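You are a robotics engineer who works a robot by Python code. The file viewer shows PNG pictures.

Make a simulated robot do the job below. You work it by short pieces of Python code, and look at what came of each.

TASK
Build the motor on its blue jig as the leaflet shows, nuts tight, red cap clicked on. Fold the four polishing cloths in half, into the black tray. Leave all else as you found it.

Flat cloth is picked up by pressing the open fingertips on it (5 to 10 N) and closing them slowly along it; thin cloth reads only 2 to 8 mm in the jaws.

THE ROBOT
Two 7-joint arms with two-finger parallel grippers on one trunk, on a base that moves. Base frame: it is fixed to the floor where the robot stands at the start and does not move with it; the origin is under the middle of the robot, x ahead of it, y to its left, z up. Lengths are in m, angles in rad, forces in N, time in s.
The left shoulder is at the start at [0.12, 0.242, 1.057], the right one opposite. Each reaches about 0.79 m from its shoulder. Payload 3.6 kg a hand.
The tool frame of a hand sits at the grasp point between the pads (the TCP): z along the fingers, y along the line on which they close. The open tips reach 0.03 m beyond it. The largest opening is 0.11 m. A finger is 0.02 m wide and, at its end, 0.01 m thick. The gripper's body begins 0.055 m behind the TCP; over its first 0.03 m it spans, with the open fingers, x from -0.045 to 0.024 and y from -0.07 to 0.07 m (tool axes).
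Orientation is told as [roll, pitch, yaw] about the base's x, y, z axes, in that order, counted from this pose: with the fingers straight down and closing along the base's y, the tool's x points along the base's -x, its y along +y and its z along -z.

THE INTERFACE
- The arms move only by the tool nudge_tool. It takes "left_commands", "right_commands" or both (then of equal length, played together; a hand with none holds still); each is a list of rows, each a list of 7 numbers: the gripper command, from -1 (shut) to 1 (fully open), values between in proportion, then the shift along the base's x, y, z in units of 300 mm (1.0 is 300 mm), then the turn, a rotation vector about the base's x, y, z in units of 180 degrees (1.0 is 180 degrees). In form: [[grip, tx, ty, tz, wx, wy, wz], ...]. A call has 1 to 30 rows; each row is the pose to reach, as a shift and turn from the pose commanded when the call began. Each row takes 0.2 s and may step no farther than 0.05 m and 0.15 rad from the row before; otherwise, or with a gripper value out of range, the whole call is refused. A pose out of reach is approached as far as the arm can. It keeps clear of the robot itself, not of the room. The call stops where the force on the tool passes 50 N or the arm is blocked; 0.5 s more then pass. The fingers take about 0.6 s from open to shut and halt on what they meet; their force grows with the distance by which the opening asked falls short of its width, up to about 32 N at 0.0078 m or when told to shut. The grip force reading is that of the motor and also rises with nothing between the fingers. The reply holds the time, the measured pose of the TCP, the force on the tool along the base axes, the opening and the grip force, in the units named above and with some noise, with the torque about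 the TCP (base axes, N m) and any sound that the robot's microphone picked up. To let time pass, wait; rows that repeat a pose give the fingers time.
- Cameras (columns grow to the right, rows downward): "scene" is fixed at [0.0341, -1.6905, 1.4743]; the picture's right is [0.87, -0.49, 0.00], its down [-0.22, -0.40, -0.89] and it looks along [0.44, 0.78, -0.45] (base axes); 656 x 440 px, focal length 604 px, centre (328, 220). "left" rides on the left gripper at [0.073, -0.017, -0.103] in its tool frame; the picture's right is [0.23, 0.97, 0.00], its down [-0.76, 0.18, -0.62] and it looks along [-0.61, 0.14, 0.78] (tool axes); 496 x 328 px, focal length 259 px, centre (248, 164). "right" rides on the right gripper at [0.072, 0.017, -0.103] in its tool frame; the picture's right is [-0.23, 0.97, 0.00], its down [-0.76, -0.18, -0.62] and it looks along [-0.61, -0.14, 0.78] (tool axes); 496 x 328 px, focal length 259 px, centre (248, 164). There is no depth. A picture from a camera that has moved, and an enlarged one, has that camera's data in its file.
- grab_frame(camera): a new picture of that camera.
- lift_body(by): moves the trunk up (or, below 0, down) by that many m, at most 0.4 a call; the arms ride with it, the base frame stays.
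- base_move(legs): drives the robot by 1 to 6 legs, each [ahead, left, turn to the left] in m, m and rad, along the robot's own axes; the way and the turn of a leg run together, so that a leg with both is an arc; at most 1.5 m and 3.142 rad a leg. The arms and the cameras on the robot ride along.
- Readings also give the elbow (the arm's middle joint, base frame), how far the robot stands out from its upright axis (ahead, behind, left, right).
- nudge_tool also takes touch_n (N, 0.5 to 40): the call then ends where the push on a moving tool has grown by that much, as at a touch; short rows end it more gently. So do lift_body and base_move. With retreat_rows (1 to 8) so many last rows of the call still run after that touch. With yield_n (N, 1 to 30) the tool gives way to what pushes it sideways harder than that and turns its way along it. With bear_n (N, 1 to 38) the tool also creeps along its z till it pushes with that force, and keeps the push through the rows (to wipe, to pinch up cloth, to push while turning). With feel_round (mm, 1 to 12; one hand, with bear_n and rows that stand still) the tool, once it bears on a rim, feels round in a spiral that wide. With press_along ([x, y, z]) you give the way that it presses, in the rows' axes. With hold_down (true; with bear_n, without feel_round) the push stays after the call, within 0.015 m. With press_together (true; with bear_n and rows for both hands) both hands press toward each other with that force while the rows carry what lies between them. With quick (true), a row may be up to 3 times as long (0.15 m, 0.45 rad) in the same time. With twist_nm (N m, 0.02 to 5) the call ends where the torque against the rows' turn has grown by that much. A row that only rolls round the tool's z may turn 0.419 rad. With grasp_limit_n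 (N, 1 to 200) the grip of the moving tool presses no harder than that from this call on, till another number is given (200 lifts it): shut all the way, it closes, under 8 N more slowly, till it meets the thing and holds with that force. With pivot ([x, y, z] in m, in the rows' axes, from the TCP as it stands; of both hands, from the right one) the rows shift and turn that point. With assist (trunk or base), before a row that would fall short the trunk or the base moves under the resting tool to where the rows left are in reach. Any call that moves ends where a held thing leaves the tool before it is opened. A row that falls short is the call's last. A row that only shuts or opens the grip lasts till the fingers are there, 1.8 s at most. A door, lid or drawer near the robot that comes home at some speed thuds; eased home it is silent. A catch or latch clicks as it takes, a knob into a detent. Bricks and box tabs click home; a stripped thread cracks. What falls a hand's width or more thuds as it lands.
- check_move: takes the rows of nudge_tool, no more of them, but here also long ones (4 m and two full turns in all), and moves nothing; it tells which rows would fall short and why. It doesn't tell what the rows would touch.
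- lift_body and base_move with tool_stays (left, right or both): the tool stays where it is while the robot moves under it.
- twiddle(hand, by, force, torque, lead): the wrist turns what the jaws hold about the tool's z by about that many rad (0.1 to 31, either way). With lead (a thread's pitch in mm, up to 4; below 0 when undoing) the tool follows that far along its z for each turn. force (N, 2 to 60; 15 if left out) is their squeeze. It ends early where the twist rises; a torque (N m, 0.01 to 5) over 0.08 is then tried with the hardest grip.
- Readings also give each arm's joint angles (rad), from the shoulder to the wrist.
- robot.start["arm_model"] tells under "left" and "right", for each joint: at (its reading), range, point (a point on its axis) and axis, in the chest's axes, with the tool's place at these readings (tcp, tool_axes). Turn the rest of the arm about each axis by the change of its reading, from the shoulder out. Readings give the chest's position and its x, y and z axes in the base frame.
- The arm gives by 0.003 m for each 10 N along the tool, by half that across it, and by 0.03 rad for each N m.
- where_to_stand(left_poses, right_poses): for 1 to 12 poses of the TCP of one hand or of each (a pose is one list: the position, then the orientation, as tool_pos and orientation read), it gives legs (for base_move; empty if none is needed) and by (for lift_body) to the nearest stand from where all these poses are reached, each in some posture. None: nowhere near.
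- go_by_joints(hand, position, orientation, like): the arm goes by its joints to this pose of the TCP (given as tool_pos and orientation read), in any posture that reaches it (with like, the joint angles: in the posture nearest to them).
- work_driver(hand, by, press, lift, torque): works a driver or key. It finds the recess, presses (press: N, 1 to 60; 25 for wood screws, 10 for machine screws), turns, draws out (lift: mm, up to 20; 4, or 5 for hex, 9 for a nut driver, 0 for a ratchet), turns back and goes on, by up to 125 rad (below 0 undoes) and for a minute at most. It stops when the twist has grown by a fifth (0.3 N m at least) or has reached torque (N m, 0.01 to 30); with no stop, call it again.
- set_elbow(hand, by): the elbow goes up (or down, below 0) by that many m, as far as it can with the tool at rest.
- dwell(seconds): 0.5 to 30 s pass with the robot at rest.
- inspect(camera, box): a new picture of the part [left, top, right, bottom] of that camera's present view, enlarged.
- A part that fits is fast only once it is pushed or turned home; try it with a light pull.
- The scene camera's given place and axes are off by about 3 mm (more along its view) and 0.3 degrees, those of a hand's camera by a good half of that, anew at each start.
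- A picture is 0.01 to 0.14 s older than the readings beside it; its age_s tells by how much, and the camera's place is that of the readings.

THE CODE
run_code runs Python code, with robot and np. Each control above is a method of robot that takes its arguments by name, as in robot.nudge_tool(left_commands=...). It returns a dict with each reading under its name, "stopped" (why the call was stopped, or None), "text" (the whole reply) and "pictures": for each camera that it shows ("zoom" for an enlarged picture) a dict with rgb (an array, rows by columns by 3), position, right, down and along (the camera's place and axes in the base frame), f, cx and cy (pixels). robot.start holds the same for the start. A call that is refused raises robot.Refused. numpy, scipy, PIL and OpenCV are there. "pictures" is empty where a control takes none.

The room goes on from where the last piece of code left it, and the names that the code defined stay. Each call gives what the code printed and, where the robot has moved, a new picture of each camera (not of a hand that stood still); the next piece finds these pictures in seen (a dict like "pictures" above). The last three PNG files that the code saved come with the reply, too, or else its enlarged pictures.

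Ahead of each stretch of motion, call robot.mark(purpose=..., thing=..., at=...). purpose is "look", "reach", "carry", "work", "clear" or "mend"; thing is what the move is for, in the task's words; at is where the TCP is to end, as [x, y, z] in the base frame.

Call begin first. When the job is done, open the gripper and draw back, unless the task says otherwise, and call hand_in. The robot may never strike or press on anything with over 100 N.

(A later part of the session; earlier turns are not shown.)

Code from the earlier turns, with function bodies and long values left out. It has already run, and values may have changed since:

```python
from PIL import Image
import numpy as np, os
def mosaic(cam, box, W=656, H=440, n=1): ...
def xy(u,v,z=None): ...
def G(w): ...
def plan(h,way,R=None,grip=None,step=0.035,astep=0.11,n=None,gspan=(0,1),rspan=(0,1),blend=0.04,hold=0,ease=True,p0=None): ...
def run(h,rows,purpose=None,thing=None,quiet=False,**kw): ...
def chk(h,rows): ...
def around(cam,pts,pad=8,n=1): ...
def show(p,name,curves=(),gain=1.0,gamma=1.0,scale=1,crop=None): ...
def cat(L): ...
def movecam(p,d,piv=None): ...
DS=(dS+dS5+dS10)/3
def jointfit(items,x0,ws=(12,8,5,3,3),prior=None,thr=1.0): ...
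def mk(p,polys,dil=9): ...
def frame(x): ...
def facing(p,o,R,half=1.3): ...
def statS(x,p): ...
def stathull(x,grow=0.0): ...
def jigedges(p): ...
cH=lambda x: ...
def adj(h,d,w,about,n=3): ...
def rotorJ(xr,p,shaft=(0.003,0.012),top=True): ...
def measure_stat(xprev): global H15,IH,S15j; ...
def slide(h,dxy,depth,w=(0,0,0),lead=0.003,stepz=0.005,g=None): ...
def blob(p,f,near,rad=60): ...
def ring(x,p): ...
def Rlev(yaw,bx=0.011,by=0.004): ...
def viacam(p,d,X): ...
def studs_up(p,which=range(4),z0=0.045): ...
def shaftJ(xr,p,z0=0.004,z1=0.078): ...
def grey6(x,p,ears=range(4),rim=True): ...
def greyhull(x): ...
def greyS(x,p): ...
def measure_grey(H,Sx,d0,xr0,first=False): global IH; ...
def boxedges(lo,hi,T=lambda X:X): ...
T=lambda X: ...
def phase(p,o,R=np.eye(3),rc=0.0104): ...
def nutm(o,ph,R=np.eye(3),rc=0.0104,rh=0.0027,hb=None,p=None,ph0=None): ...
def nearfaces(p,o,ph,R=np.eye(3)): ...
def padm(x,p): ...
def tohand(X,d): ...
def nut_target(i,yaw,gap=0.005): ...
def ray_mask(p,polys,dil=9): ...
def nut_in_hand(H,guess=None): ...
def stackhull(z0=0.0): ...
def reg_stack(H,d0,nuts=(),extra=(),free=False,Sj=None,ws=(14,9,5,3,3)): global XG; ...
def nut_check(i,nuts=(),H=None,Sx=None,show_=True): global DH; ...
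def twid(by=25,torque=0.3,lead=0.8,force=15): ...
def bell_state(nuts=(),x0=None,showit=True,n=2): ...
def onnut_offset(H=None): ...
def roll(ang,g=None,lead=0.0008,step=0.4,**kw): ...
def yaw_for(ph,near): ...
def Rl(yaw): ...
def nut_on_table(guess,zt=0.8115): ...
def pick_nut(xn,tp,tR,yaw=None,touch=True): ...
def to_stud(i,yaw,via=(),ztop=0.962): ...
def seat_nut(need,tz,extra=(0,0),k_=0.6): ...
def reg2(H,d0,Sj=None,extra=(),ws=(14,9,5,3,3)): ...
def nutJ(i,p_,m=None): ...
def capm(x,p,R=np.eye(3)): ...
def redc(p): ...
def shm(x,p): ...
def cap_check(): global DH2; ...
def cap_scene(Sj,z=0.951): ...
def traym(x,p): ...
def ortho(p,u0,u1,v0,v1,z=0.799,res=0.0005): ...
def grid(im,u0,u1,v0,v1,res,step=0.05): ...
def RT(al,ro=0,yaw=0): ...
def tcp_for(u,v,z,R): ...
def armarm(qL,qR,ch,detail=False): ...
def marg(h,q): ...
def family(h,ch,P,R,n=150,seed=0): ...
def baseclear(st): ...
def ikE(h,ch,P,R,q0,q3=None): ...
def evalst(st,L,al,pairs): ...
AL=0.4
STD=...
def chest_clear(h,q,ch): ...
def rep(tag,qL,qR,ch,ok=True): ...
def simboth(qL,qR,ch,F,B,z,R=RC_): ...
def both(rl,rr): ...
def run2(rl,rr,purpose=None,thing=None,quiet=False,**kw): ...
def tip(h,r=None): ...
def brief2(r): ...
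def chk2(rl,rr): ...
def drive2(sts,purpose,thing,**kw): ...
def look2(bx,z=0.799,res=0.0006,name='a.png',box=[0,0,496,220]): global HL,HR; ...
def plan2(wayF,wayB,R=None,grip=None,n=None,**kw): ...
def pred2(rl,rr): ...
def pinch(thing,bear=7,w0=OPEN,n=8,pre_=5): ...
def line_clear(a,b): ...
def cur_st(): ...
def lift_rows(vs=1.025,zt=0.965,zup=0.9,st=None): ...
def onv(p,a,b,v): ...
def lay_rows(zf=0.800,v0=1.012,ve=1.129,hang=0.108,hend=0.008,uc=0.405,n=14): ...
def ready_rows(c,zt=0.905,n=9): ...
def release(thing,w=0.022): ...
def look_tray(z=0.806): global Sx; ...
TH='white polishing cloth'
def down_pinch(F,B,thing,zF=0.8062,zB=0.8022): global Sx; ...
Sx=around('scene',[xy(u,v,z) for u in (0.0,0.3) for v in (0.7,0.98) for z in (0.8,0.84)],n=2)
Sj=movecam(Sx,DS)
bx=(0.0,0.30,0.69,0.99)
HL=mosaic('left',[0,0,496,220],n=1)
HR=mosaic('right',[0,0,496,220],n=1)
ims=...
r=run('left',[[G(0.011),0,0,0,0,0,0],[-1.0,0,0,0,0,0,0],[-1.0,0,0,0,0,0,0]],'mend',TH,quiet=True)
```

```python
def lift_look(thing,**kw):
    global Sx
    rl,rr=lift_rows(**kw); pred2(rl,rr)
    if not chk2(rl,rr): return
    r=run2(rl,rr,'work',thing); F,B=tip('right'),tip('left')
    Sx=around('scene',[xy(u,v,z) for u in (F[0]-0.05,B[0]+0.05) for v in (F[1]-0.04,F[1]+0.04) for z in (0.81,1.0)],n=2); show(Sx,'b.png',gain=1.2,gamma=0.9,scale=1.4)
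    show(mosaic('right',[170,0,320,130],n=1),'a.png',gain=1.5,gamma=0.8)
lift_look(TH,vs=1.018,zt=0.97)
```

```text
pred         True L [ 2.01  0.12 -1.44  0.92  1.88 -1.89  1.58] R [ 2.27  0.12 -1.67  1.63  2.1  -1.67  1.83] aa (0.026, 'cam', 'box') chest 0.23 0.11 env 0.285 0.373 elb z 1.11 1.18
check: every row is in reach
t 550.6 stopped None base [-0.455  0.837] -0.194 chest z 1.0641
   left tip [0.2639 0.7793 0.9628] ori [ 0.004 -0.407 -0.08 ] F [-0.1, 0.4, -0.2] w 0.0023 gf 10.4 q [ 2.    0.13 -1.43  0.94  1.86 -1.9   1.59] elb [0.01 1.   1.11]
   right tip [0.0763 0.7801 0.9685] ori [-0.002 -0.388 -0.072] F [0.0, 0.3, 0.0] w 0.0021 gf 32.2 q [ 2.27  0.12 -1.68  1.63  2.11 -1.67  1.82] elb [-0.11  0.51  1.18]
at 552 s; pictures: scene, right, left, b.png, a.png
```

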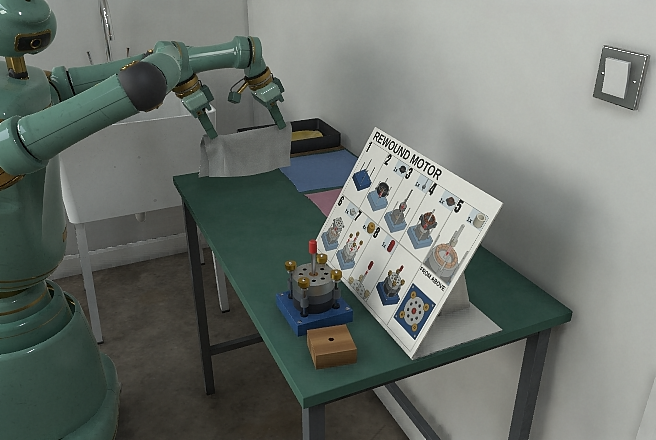

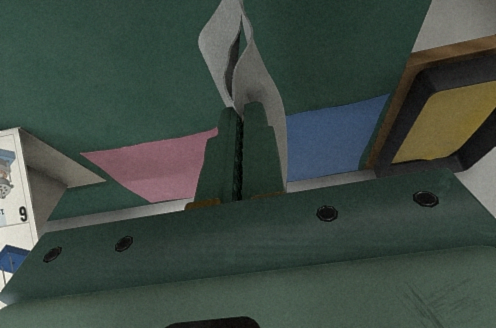

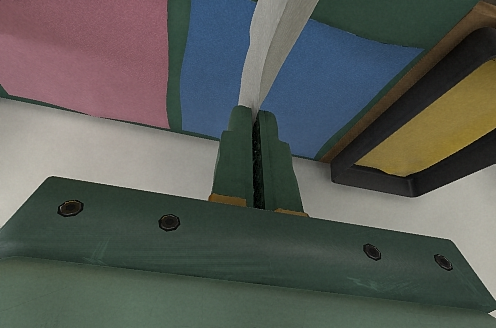

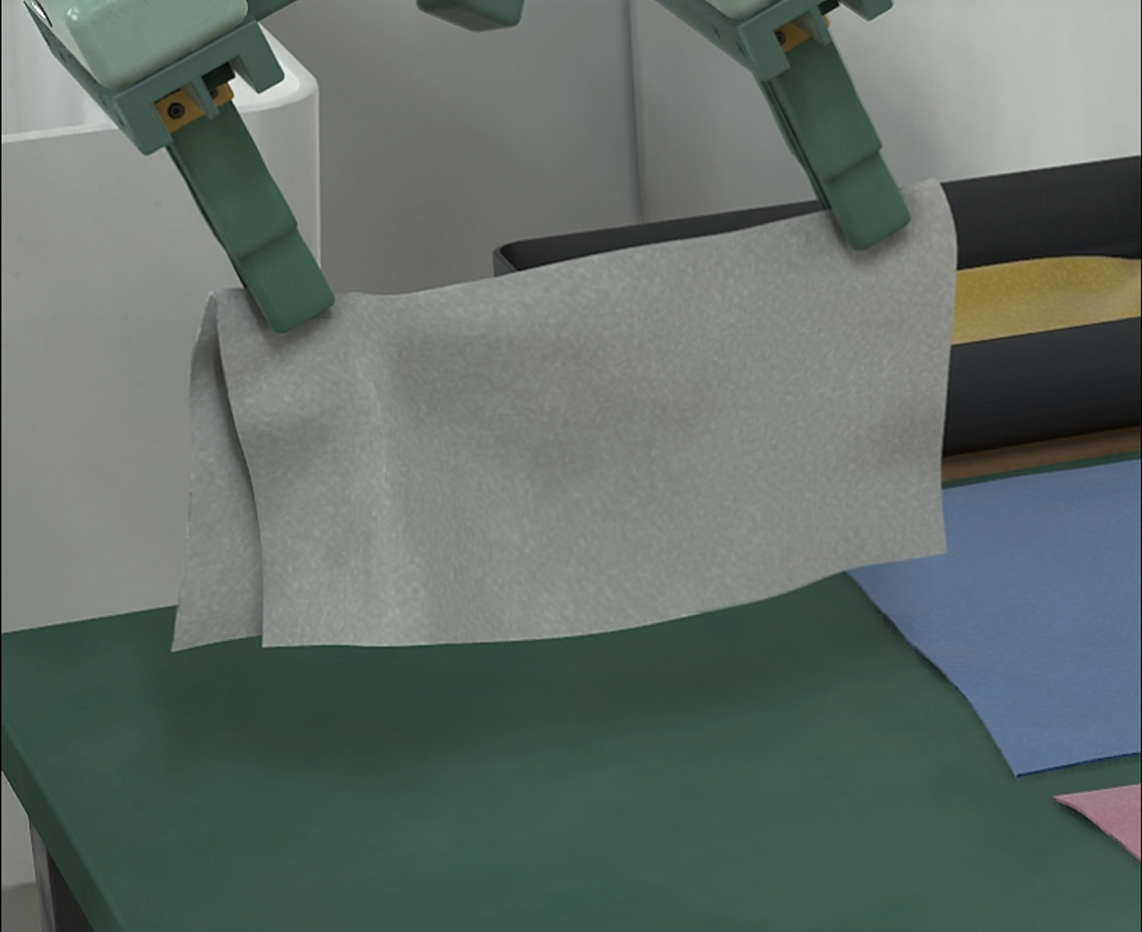

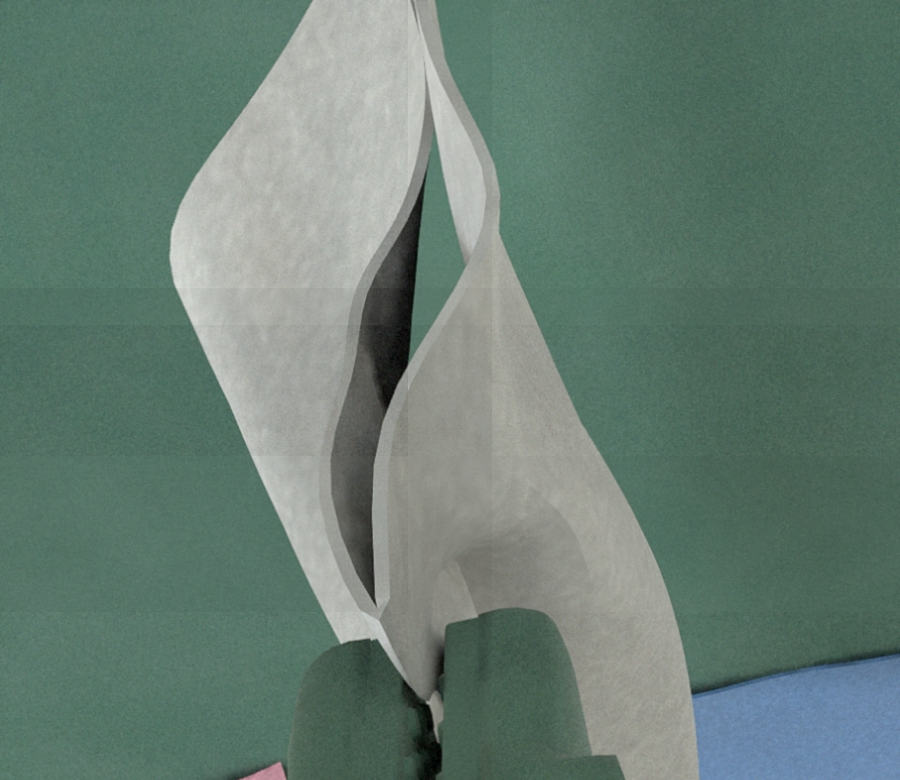

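```python
Sj=movecam(Sx,DS); a=1/1.4
for nm,(x_,y_) in dict(TF=(213,292),TB=(935,180),BFfar=(173,652),BFnear=(263,647),BB=(946,552)).items(): print(nm,onv(Sj,x_*a,y_*a,0.78))
F=tip('right'); R2=RT(AL-0.16)
rr=plan('right',[tcp_for(F[0]-0.004,F[1],F[2]+0.001,R2)],R2,n=4); rl=[[-1.0,0,0,0,0,0,0]]*4; pred2(rl,rr)
if chk('right',rr):
    r=run('right',rr,'mend',TH,quiet=True); brief2(r); F,B=tip('right'),tip('left')
    Sx=around('scene',[xy(u,v,z) for u in (F[0]-0.05,B[0]+0.05) for v in (F[1]-0.04,F[1]+0.04) for z in (0.81,1.0)],n=2); show(Sx,'b.png',gain=1.2,gamma=0.9,scale=1.4)
```

```text
TF [0.0559 0.78   0.9752]
TB [0.2873 0.78   0.9789]
BFfar [0.0328 0.78   0.8627]
BFnear [0.0606 0.78   0.8594]
BB [0.2874 0.78   0.8529]
pred         True L [ 2.    0.13 -1.43  0.94  1.86 -1.9   1.59] R [ 2.26  0.08 -1.67  1.49  2.3  -1.75  1.75] aa (0.012, 'cam', 'box') chest 0.23 0.13 env 0.285 0.367 elb z 1.11 1.18
check: every row is in reach
t 553.2 stopped None base [-0.455  0.837] -0.194 chest z 1.0641
   left tip [0.2631 0.7785 0.9632] ori [ 0.002 -0.403 -0.071] F [-2.5, 0.5, -0.2] w 0.0023 gf 9.5 q [ 2.    0.13 -1.43  0.93  1.86 -1.9   1.6 ] elb [0.01 1.   1.11]
   right tip [0.0724 0.78   0.9693] ori [ 0.001 -0.244 -0.082] F [2.3, 0.5, 0.3] w 0.0021 gf 31.9 q [ 2.26  0.09 -1.67  1.5   2.29 -1.74  1.75] elb [-0.11  0.52  1.18]
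at 554 s; pictures: scene, right, b.png
```

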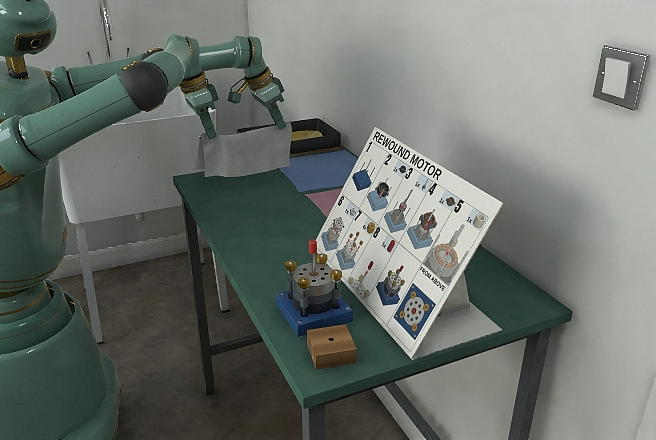

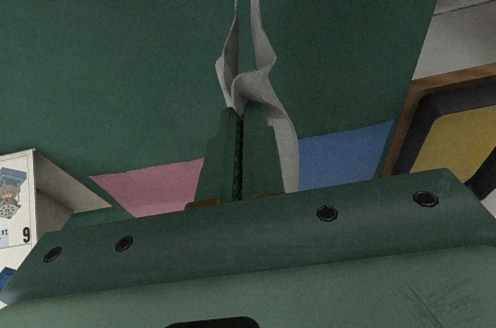

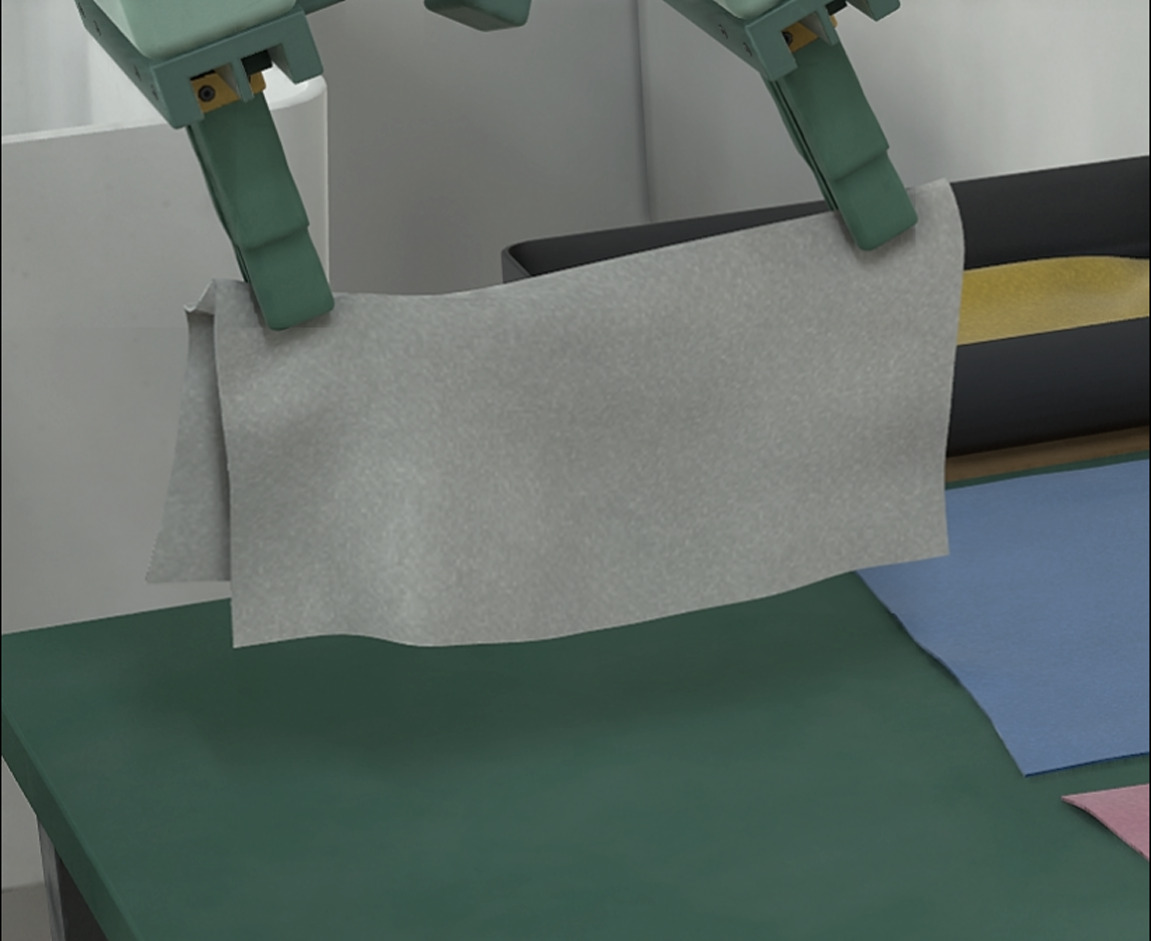

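```python
show(mosaic('right',[180,0,330,200],n=1),'a.png',gain=1.6,gamma=0.8); show(mosaic('left',[190,0,340,160],n=1),'b.png',gain=1.4,gamma=0.8)
```

```text
at 554 s; pictures: a.png, b.png
```

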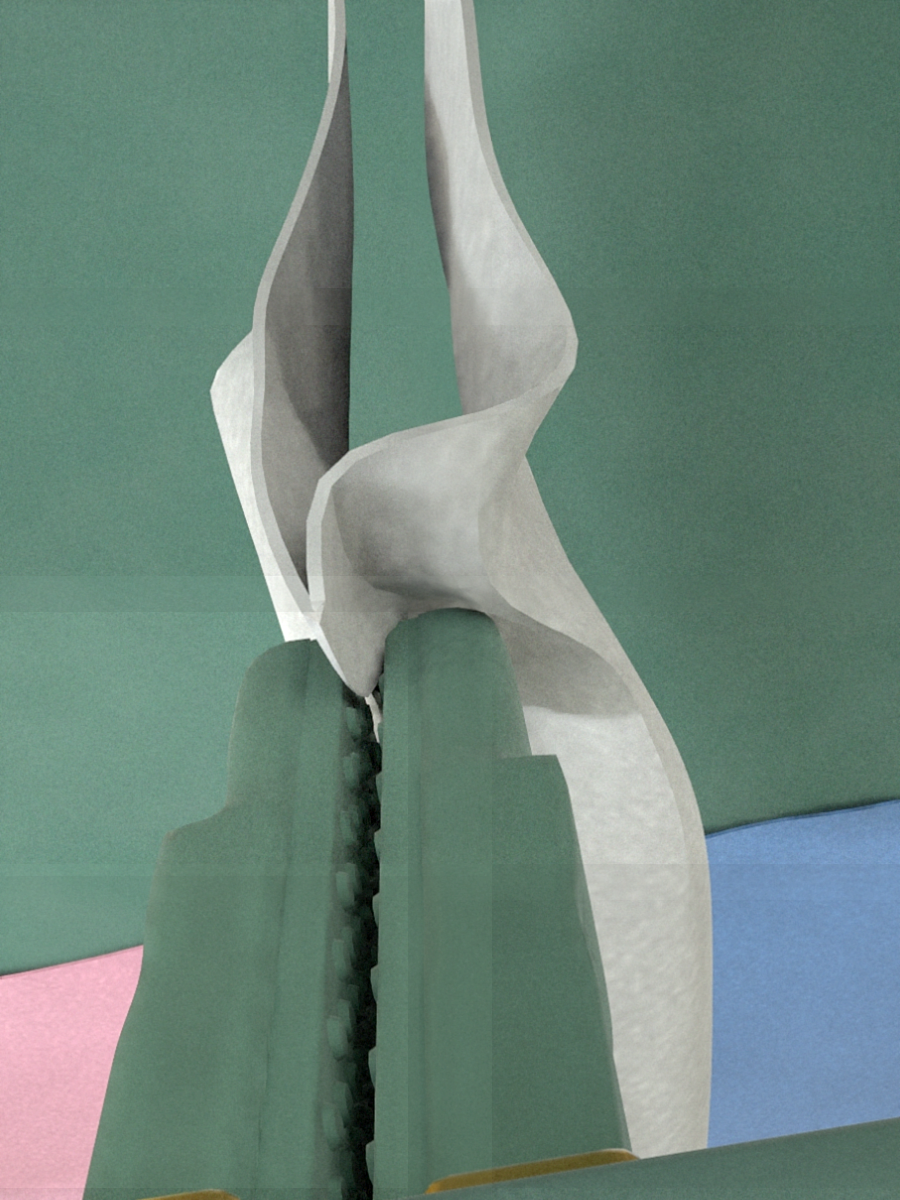

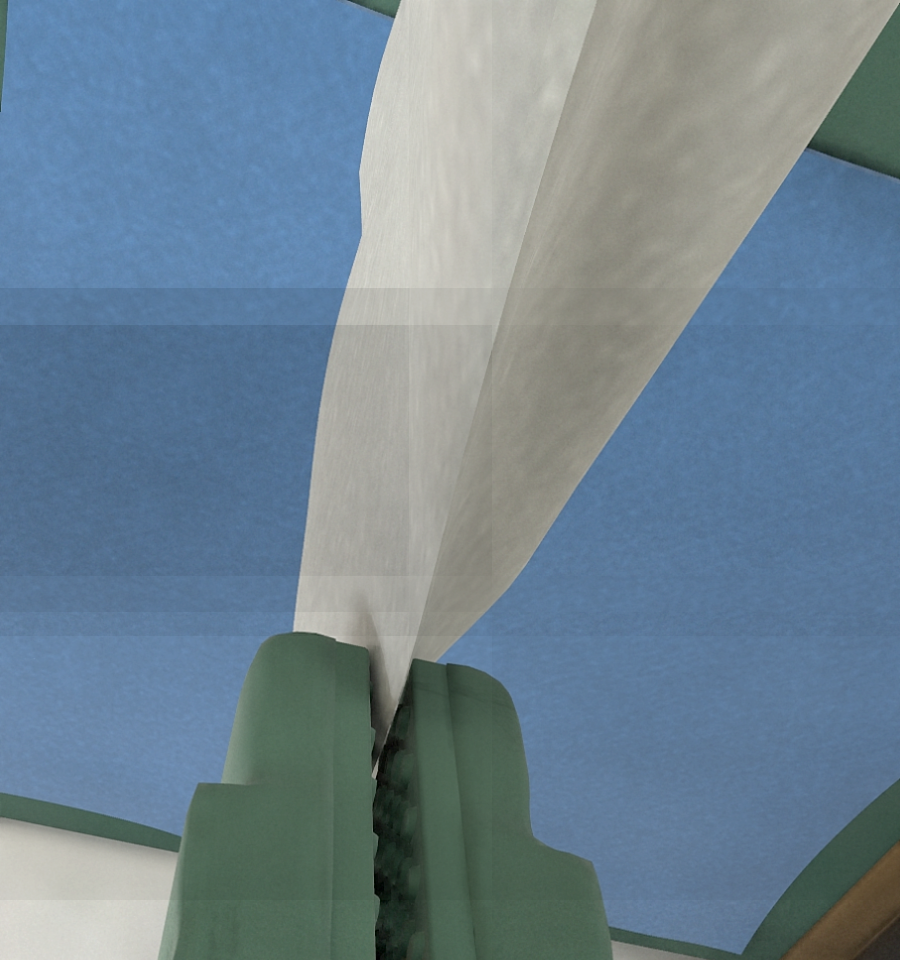

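```python
r=drive2([STD['tray']],'carry',TH)
sp=0.1855; uc=0.411
rl,rr=plan2([(uc-sp/2,1.017,0.943)],[(uc+sp/2,1.013,0.937)],n=4); pred2(rl,rr)
if not r['stopped'] and chk2(rl,rr):
    r=run2(rl,rr,'carry',TH)
    Sx=around('scene',[xy(u,v,z) for u in (0.22,0.56) for v in (0.97,1.2) for z in (0.8,0.98)],n=2); show(Sx,'b.png',gain=1.2,gamma=0.85,scale=1.5)
    show(mosaic('right',[170,0,330,160],n=1),'a.png',gain=1.6,gamma=0.8)
```

```text
t 558.1 stopped None base [-0.232  1.077] -0.198 chest z 1.0639
   left tip [0.4921 1.0151 0.9633] ori [ 0.003 -0.403 -0.079] F [-2.5, -0.1, 0.2] w 0.0023 gf 9.5 q [ 2.    0.13 -1.43  0.93  1.86 -1.9   1.6 ] elb [0.24 1.24 1.11]
   right tip [0.3013 1.0178 0.9698] ori [ 0.002 -0.246 -0.089] F [2.4, 0.0, 0.2] w 0.0021 gf 32.3 q [ 2.26  0.09 -1.67  1.5   2.29 -1.75  1.75] elb [0.12 0.76 1.18]
pred         True L [ 1.95  0.1  -1.44  0.87  1.8  -1.83  1.53] R [ 2.21  0.11 -1.7   1.61  2.03 -1.63  1.81] aa (0.025, 'cam', 'box') chest 0.23 0.13 env 0.044 0.230 elb z 1.09 1.17
check: every row is in reach
t 559.7 stopped None base [-0.232  1.077] -0.198 chest z 1.0639
   left tip [0.5041 1.013  0.9373] ori [ 0.003 -0.405 -0.079] F [-0.1, 0.1, 0.2] w 0.0023 gf 9.4 q [ 1.95  0.1  -1.44  0.87  1.79 -1.83  1.53] elb [0.24 1.23 1.09]
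   right tip [0.3178 1.018  0.9434] ori [ 0.002 -0.396 -0.084] F [0.0, 0.3, 0.2] w 0.0021 gf 32.3 q [ 2.22  0.11 -1.7   1.61  2.03 -1.63  1.81] elb [0.13 0.75 1.17]
at 561 s; pictures: scene, right, left, b.png, a.png
```

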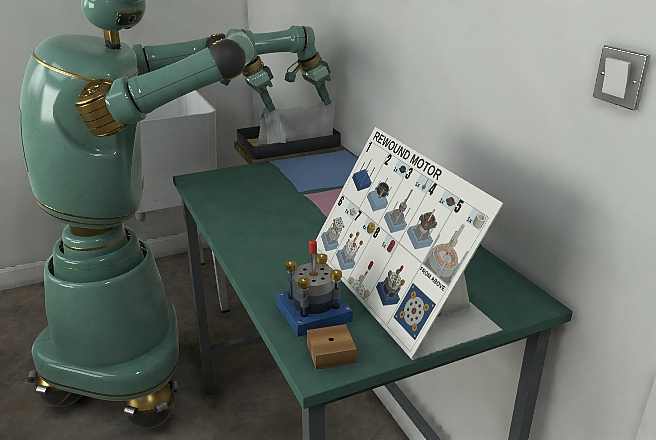

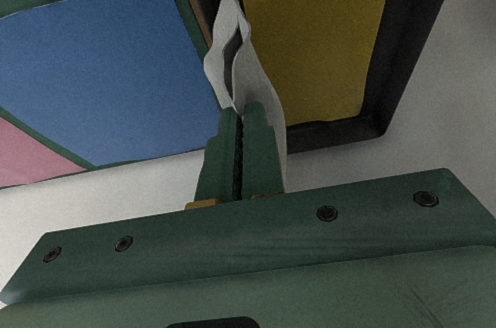

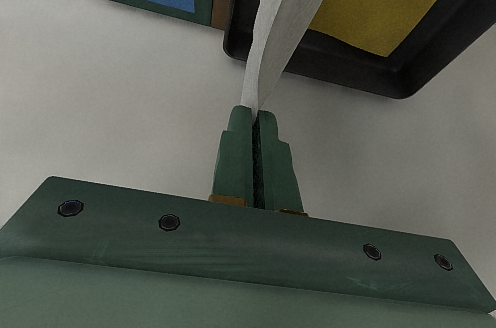

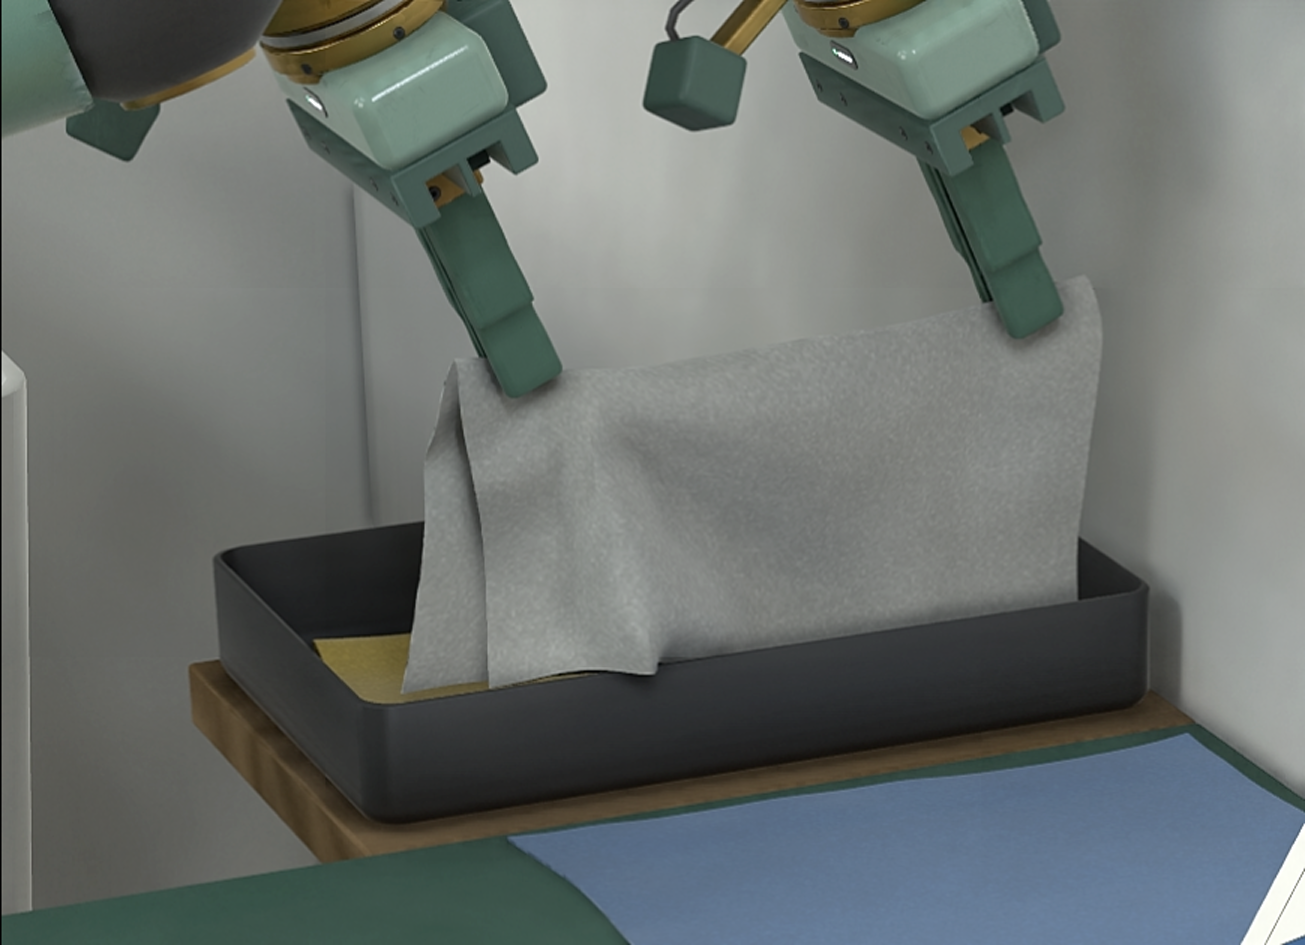

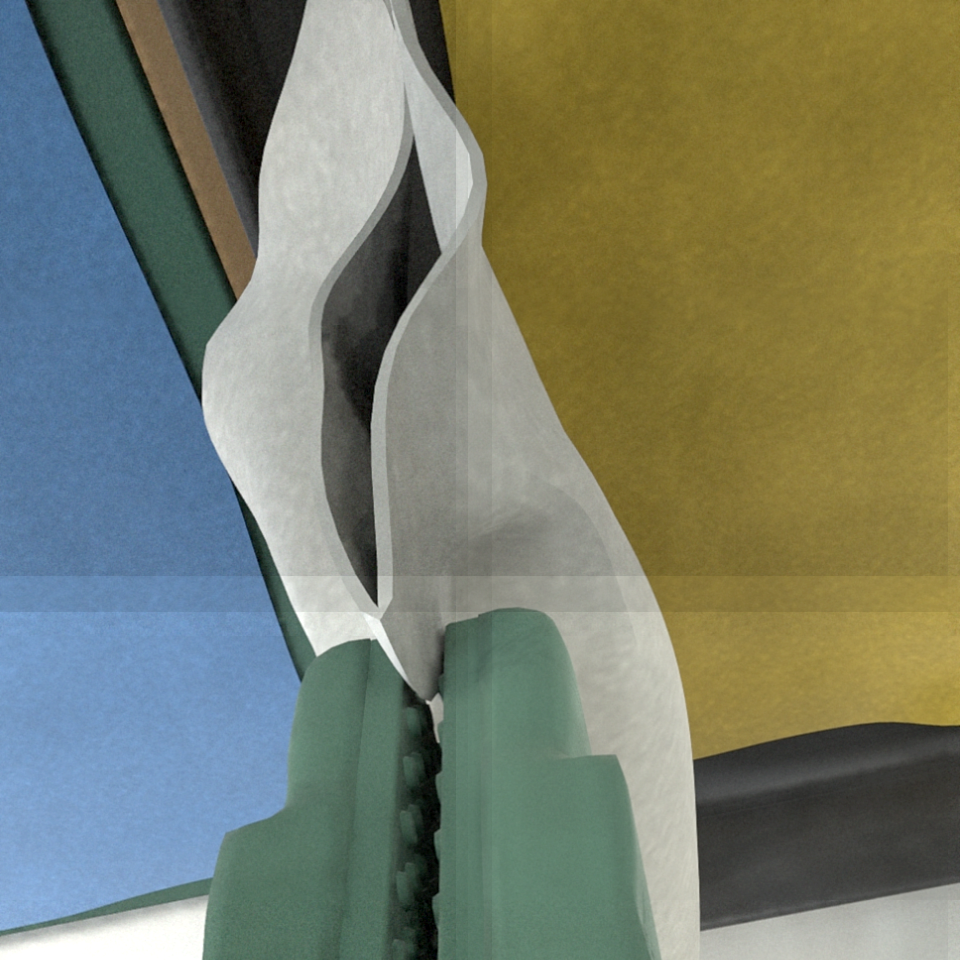

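```python
rl,rr=lay_rows(zf=0.805,v0=1.024,ve=1.133,uc=0.411,hend=0.009,n=12); pred2(rl,rr)
if chk2(rl,rr):
    r=run2(rl,rr,'carry',TH); look_tray(0.809)
```

```text
pred         True L [ 1.72  0.5  -1.48  1.27  1.59 -1.6   1.49] R [ 1.97 -0.28 -1.83  1.29  1.79 -1.49  1.88] aa (0.025, 'cam', 'box') chest 0.28 0.12 env 0.044 0.230 elb z 1.02 1.09
check: every row is in reach
t 563.5 stopped None base [-0.232  1.077] -0.198 chest z 1.0639
   left tip [0.5036 1.1335 0.8135] ori [-0.005 -0.393 -0.075] F [-0.2, -0.3, 0.2] w 0.0023 gf 9.6 q [ 1.71  0.5  -1.45  1.27  1.59 -1.62  1.49] elb [0.24 1.35 1.02]
   right tip [0.3181 1.1363 0.8181] ori [-0.002 -0.403 -0.075] F [0.4, 0.2, 2.2] w 0.0023 gf 31.7 q [ 1.97 -0.28 -1.82  1.29  1.78 -1.49  1.88] elb [0.14 0.87 1.09]
at 563 s; pictures: scene, right, left, a.png, b.png
```

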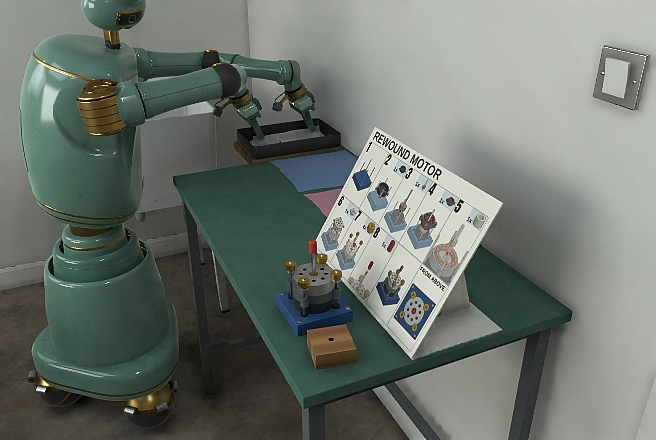

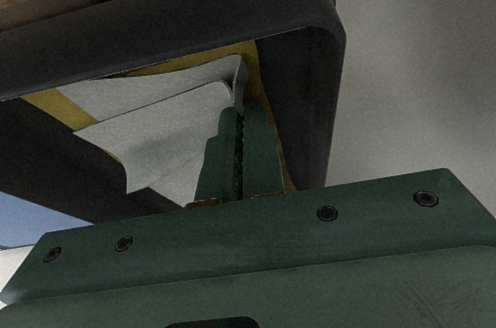

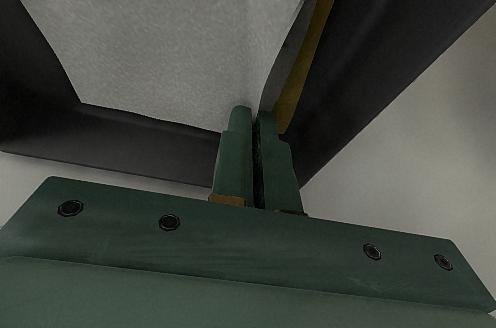

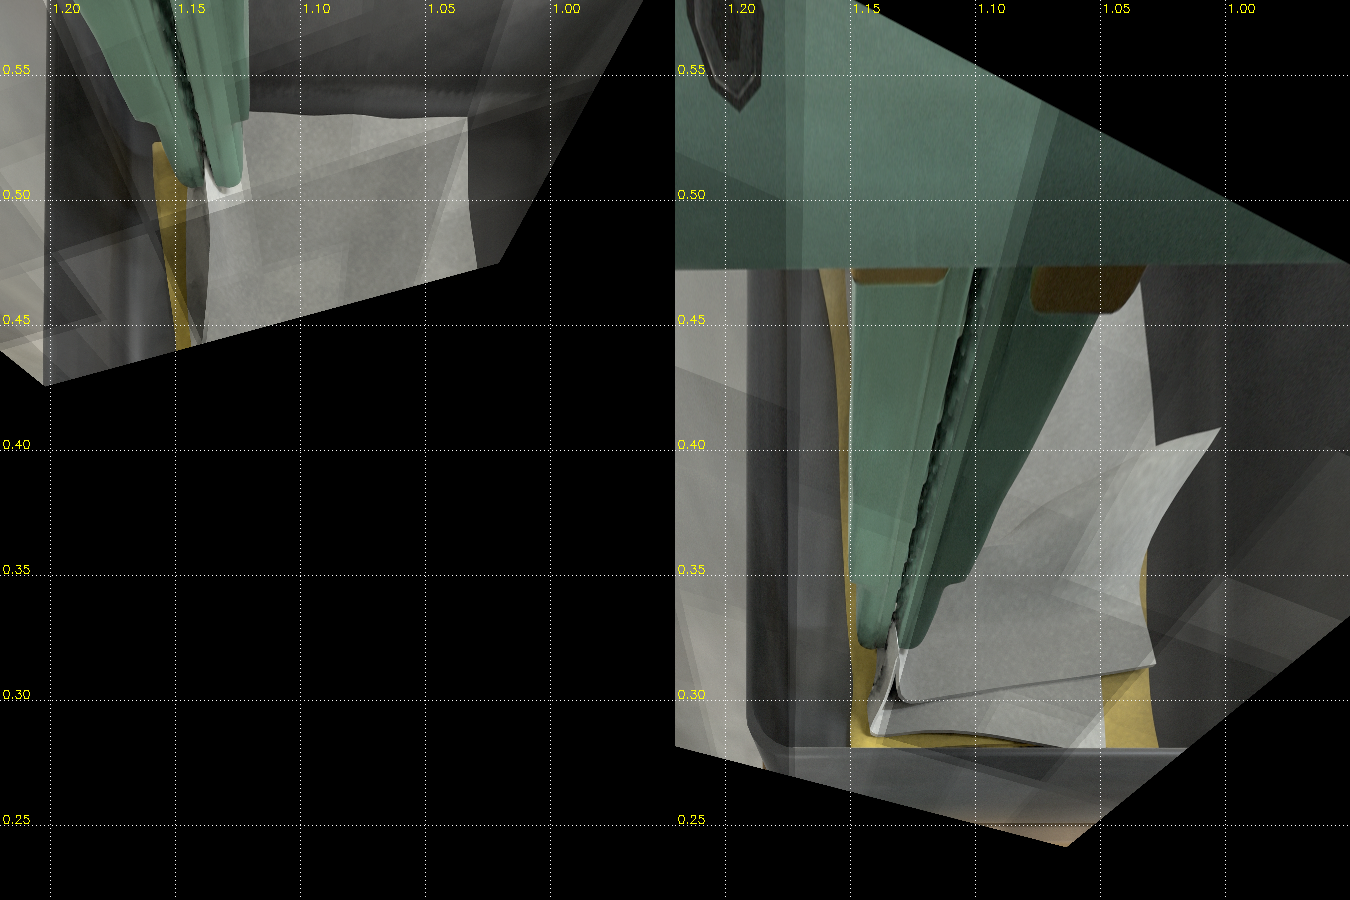

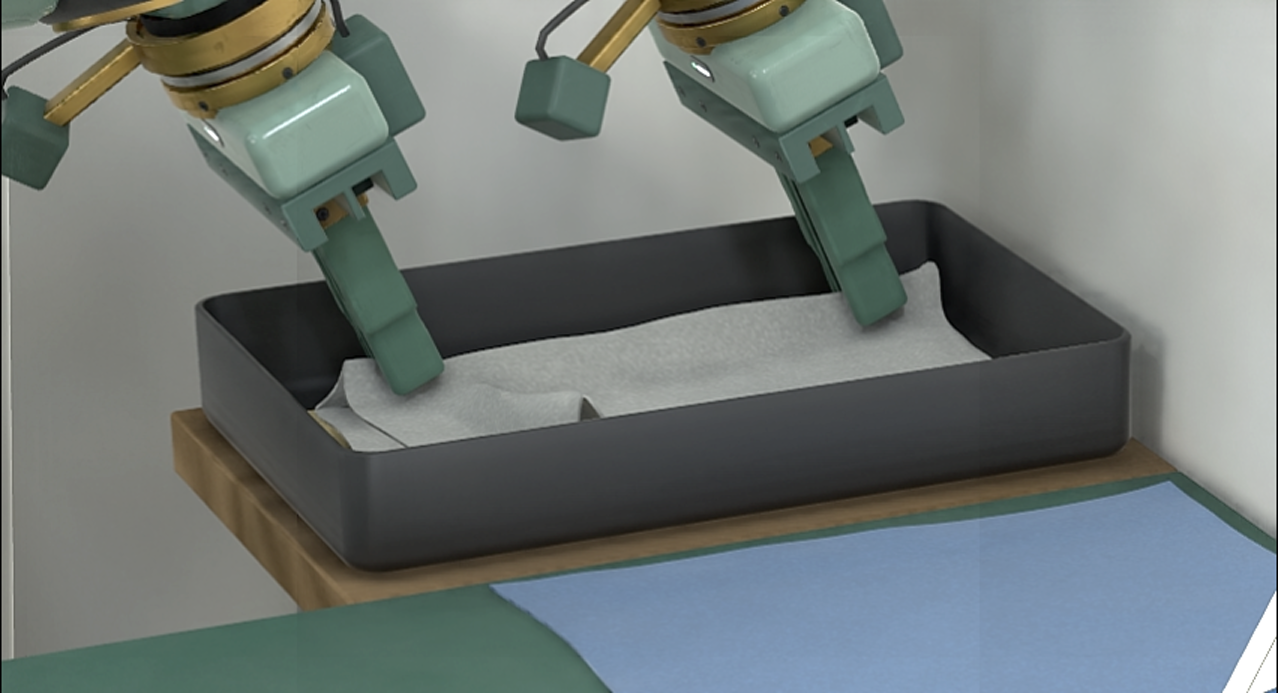

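```python
release(TH)
F,B=tip('right'),tip('left')
rl,rr=plan2([(F[0],F[1],0.86),(0.325,1.075,0.885)],[(B[0],B[1],0.856),(0.505,1.075,0.90)],n=7,blend=0.02); pred2(rl,rr)
if chk2(rl,rr):
    run2(rl,rr,'clear',TH); look_tray(0.809)
```

```text
pred         True L [ 1.87  0.32 -1.43  1.13  1.75 -1.79  1.55] R [ 2.1  -0.07 -1.75  1.47  1.9  -1.57  1.85] aa (0.013, 'cam', 'box') chest 0.26 0.14 env 0.043 0.223 elb z 1.07 1.13
check: every row is in reach
t 566.0 stopped None base [-0.232  1.077] -0.198 chest z 1.0631
   left tip [0.5055 1.075  0.9009] ori [ 0.    -0.403 -0.086] F [0.1, 0.0, -0.2] w 0.0223 gf 0.0 q [ 1.88  0.33 -1.45  1.13  1.75 -1.78  1.55] elb [0.25 1.3  1.07]
   right tip [0.325  1.0744 0.885 ] ori [ 0.    -0.405 -0.083] F [-0.5, 0.4, 0.3] w 0.0223 gf 0.0 q [ 2.1  -0.07 -1.74  1.48  1.9  -1.57  1.86] elb [0.14 0.81 1.13]
at 566 s; pictures: scene, right, left, a.png, b.png
```

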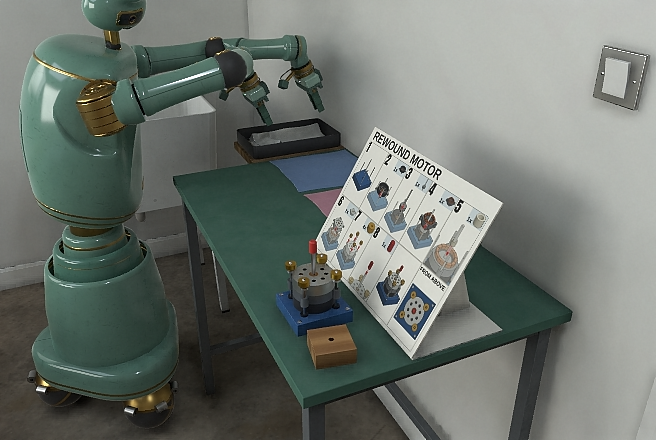

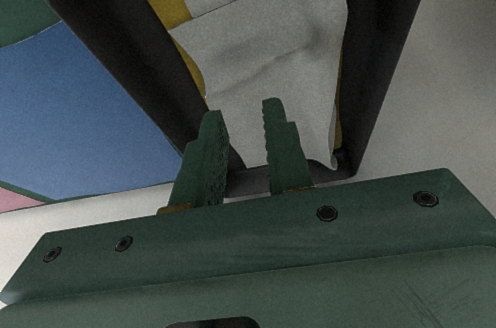

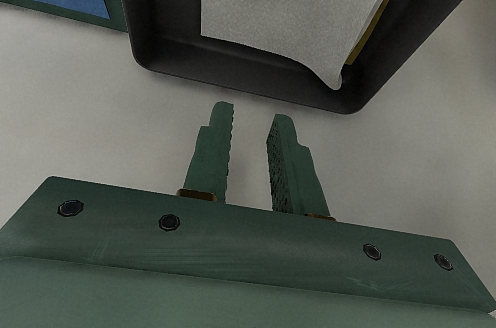

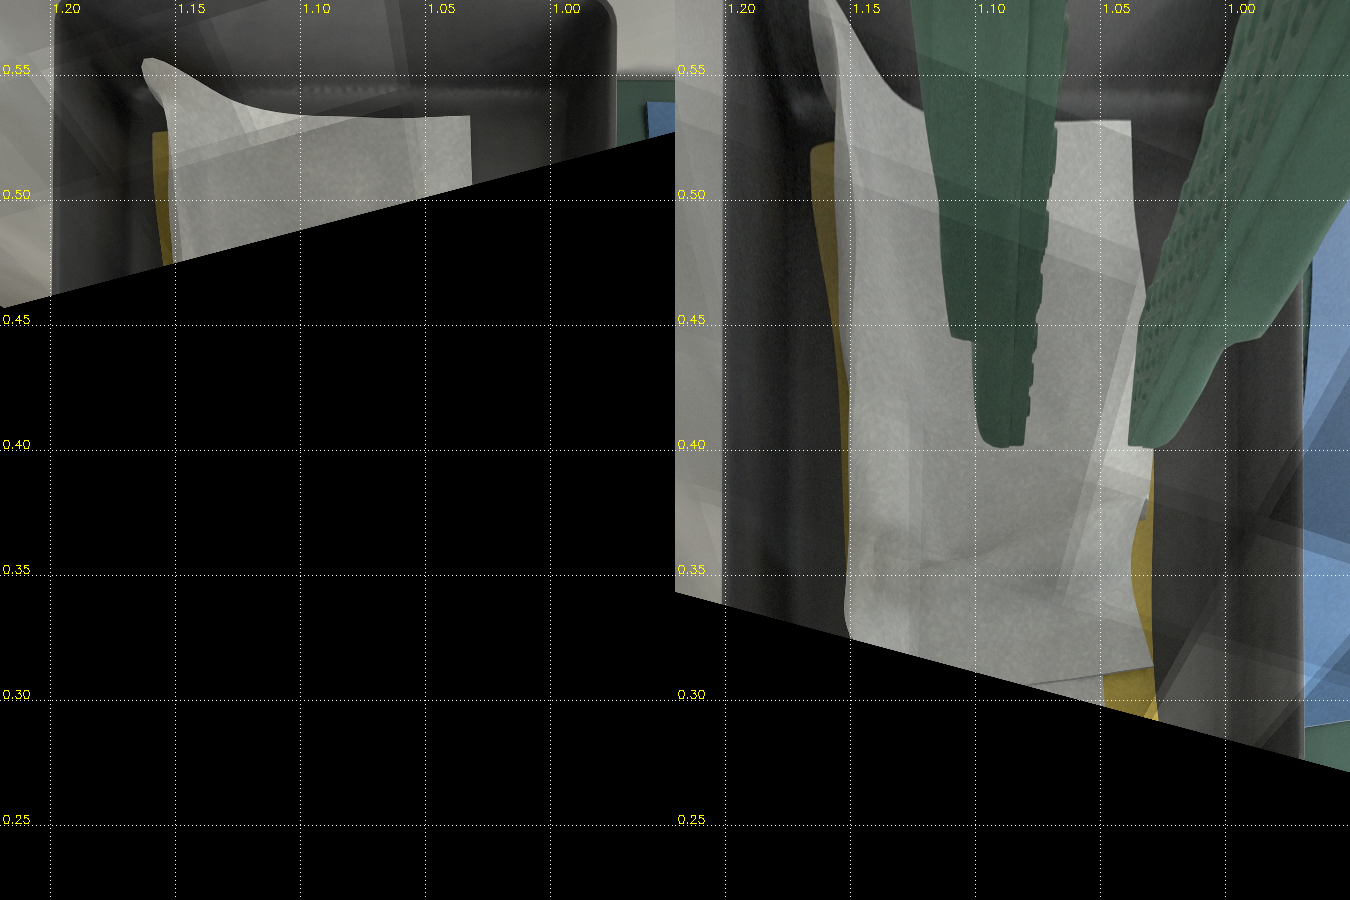

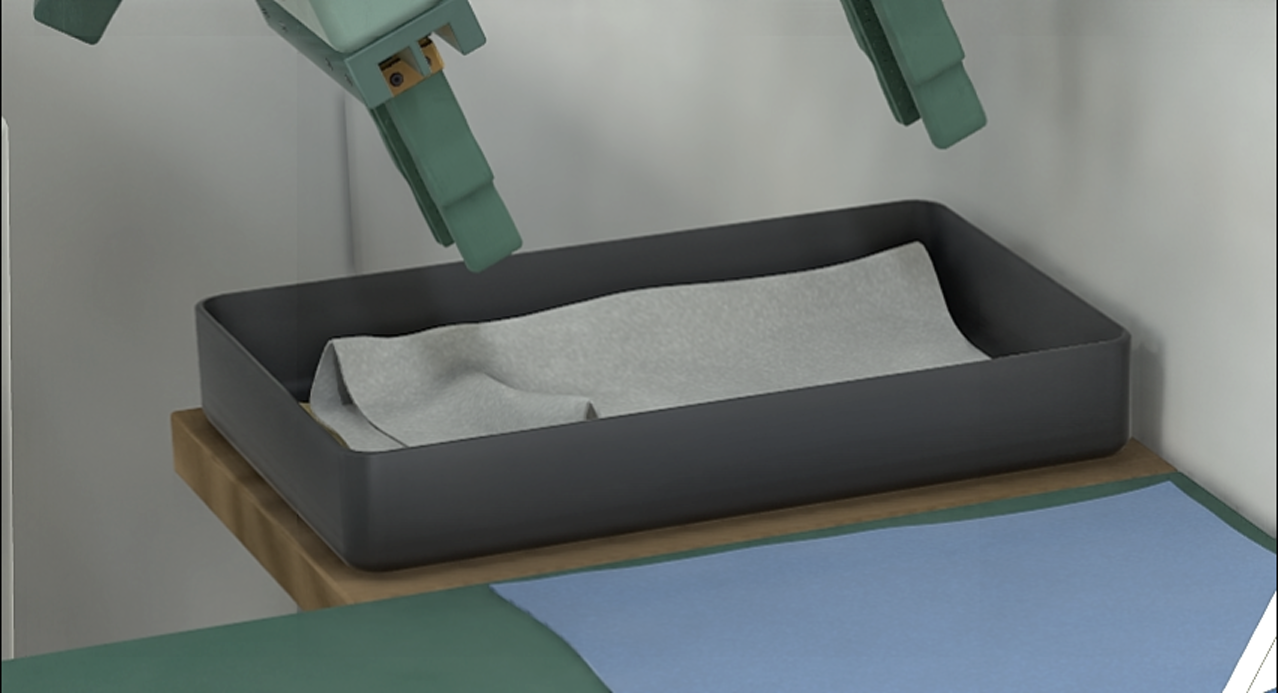

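```python
A=mosaic('right',[150,0,370,190],n=1); B_=mosaic('left',[185,0,400,120],n=1)
show(A,'a.png',gain=1.7,gamma=0.8); show(B_,'c.png',gain=1.6,gamma=0.8)
Sj=movecam(Sx,DS); a=1/1.5
for nm,(x_,y_) in dict(apexF=(333,341),apexB=(920,243),apexM=(640,290)).items(): print(nm,[onv(Sj,x_*a,y_*a,v).round(3) for v in (1.135,1.145,1.155)])
```

```text
apexF [array([0.293, 1.135, 0.833]), array([0.296, 1.145, 0.829]), array([0.299, 1.155, 0.825])]
apexB [array([0.524, 1.135, 0.838]), array([0.528, 1.145, 0.835]), array([0.532, 1.155, 0.831])]
apexM [array([0.411, 1.135, 0.835]), array([0.415, 1.145, 0.832]), array([0.419, 1.155, 0.828])]
at 566 s; pictures: a.png, c.png
```

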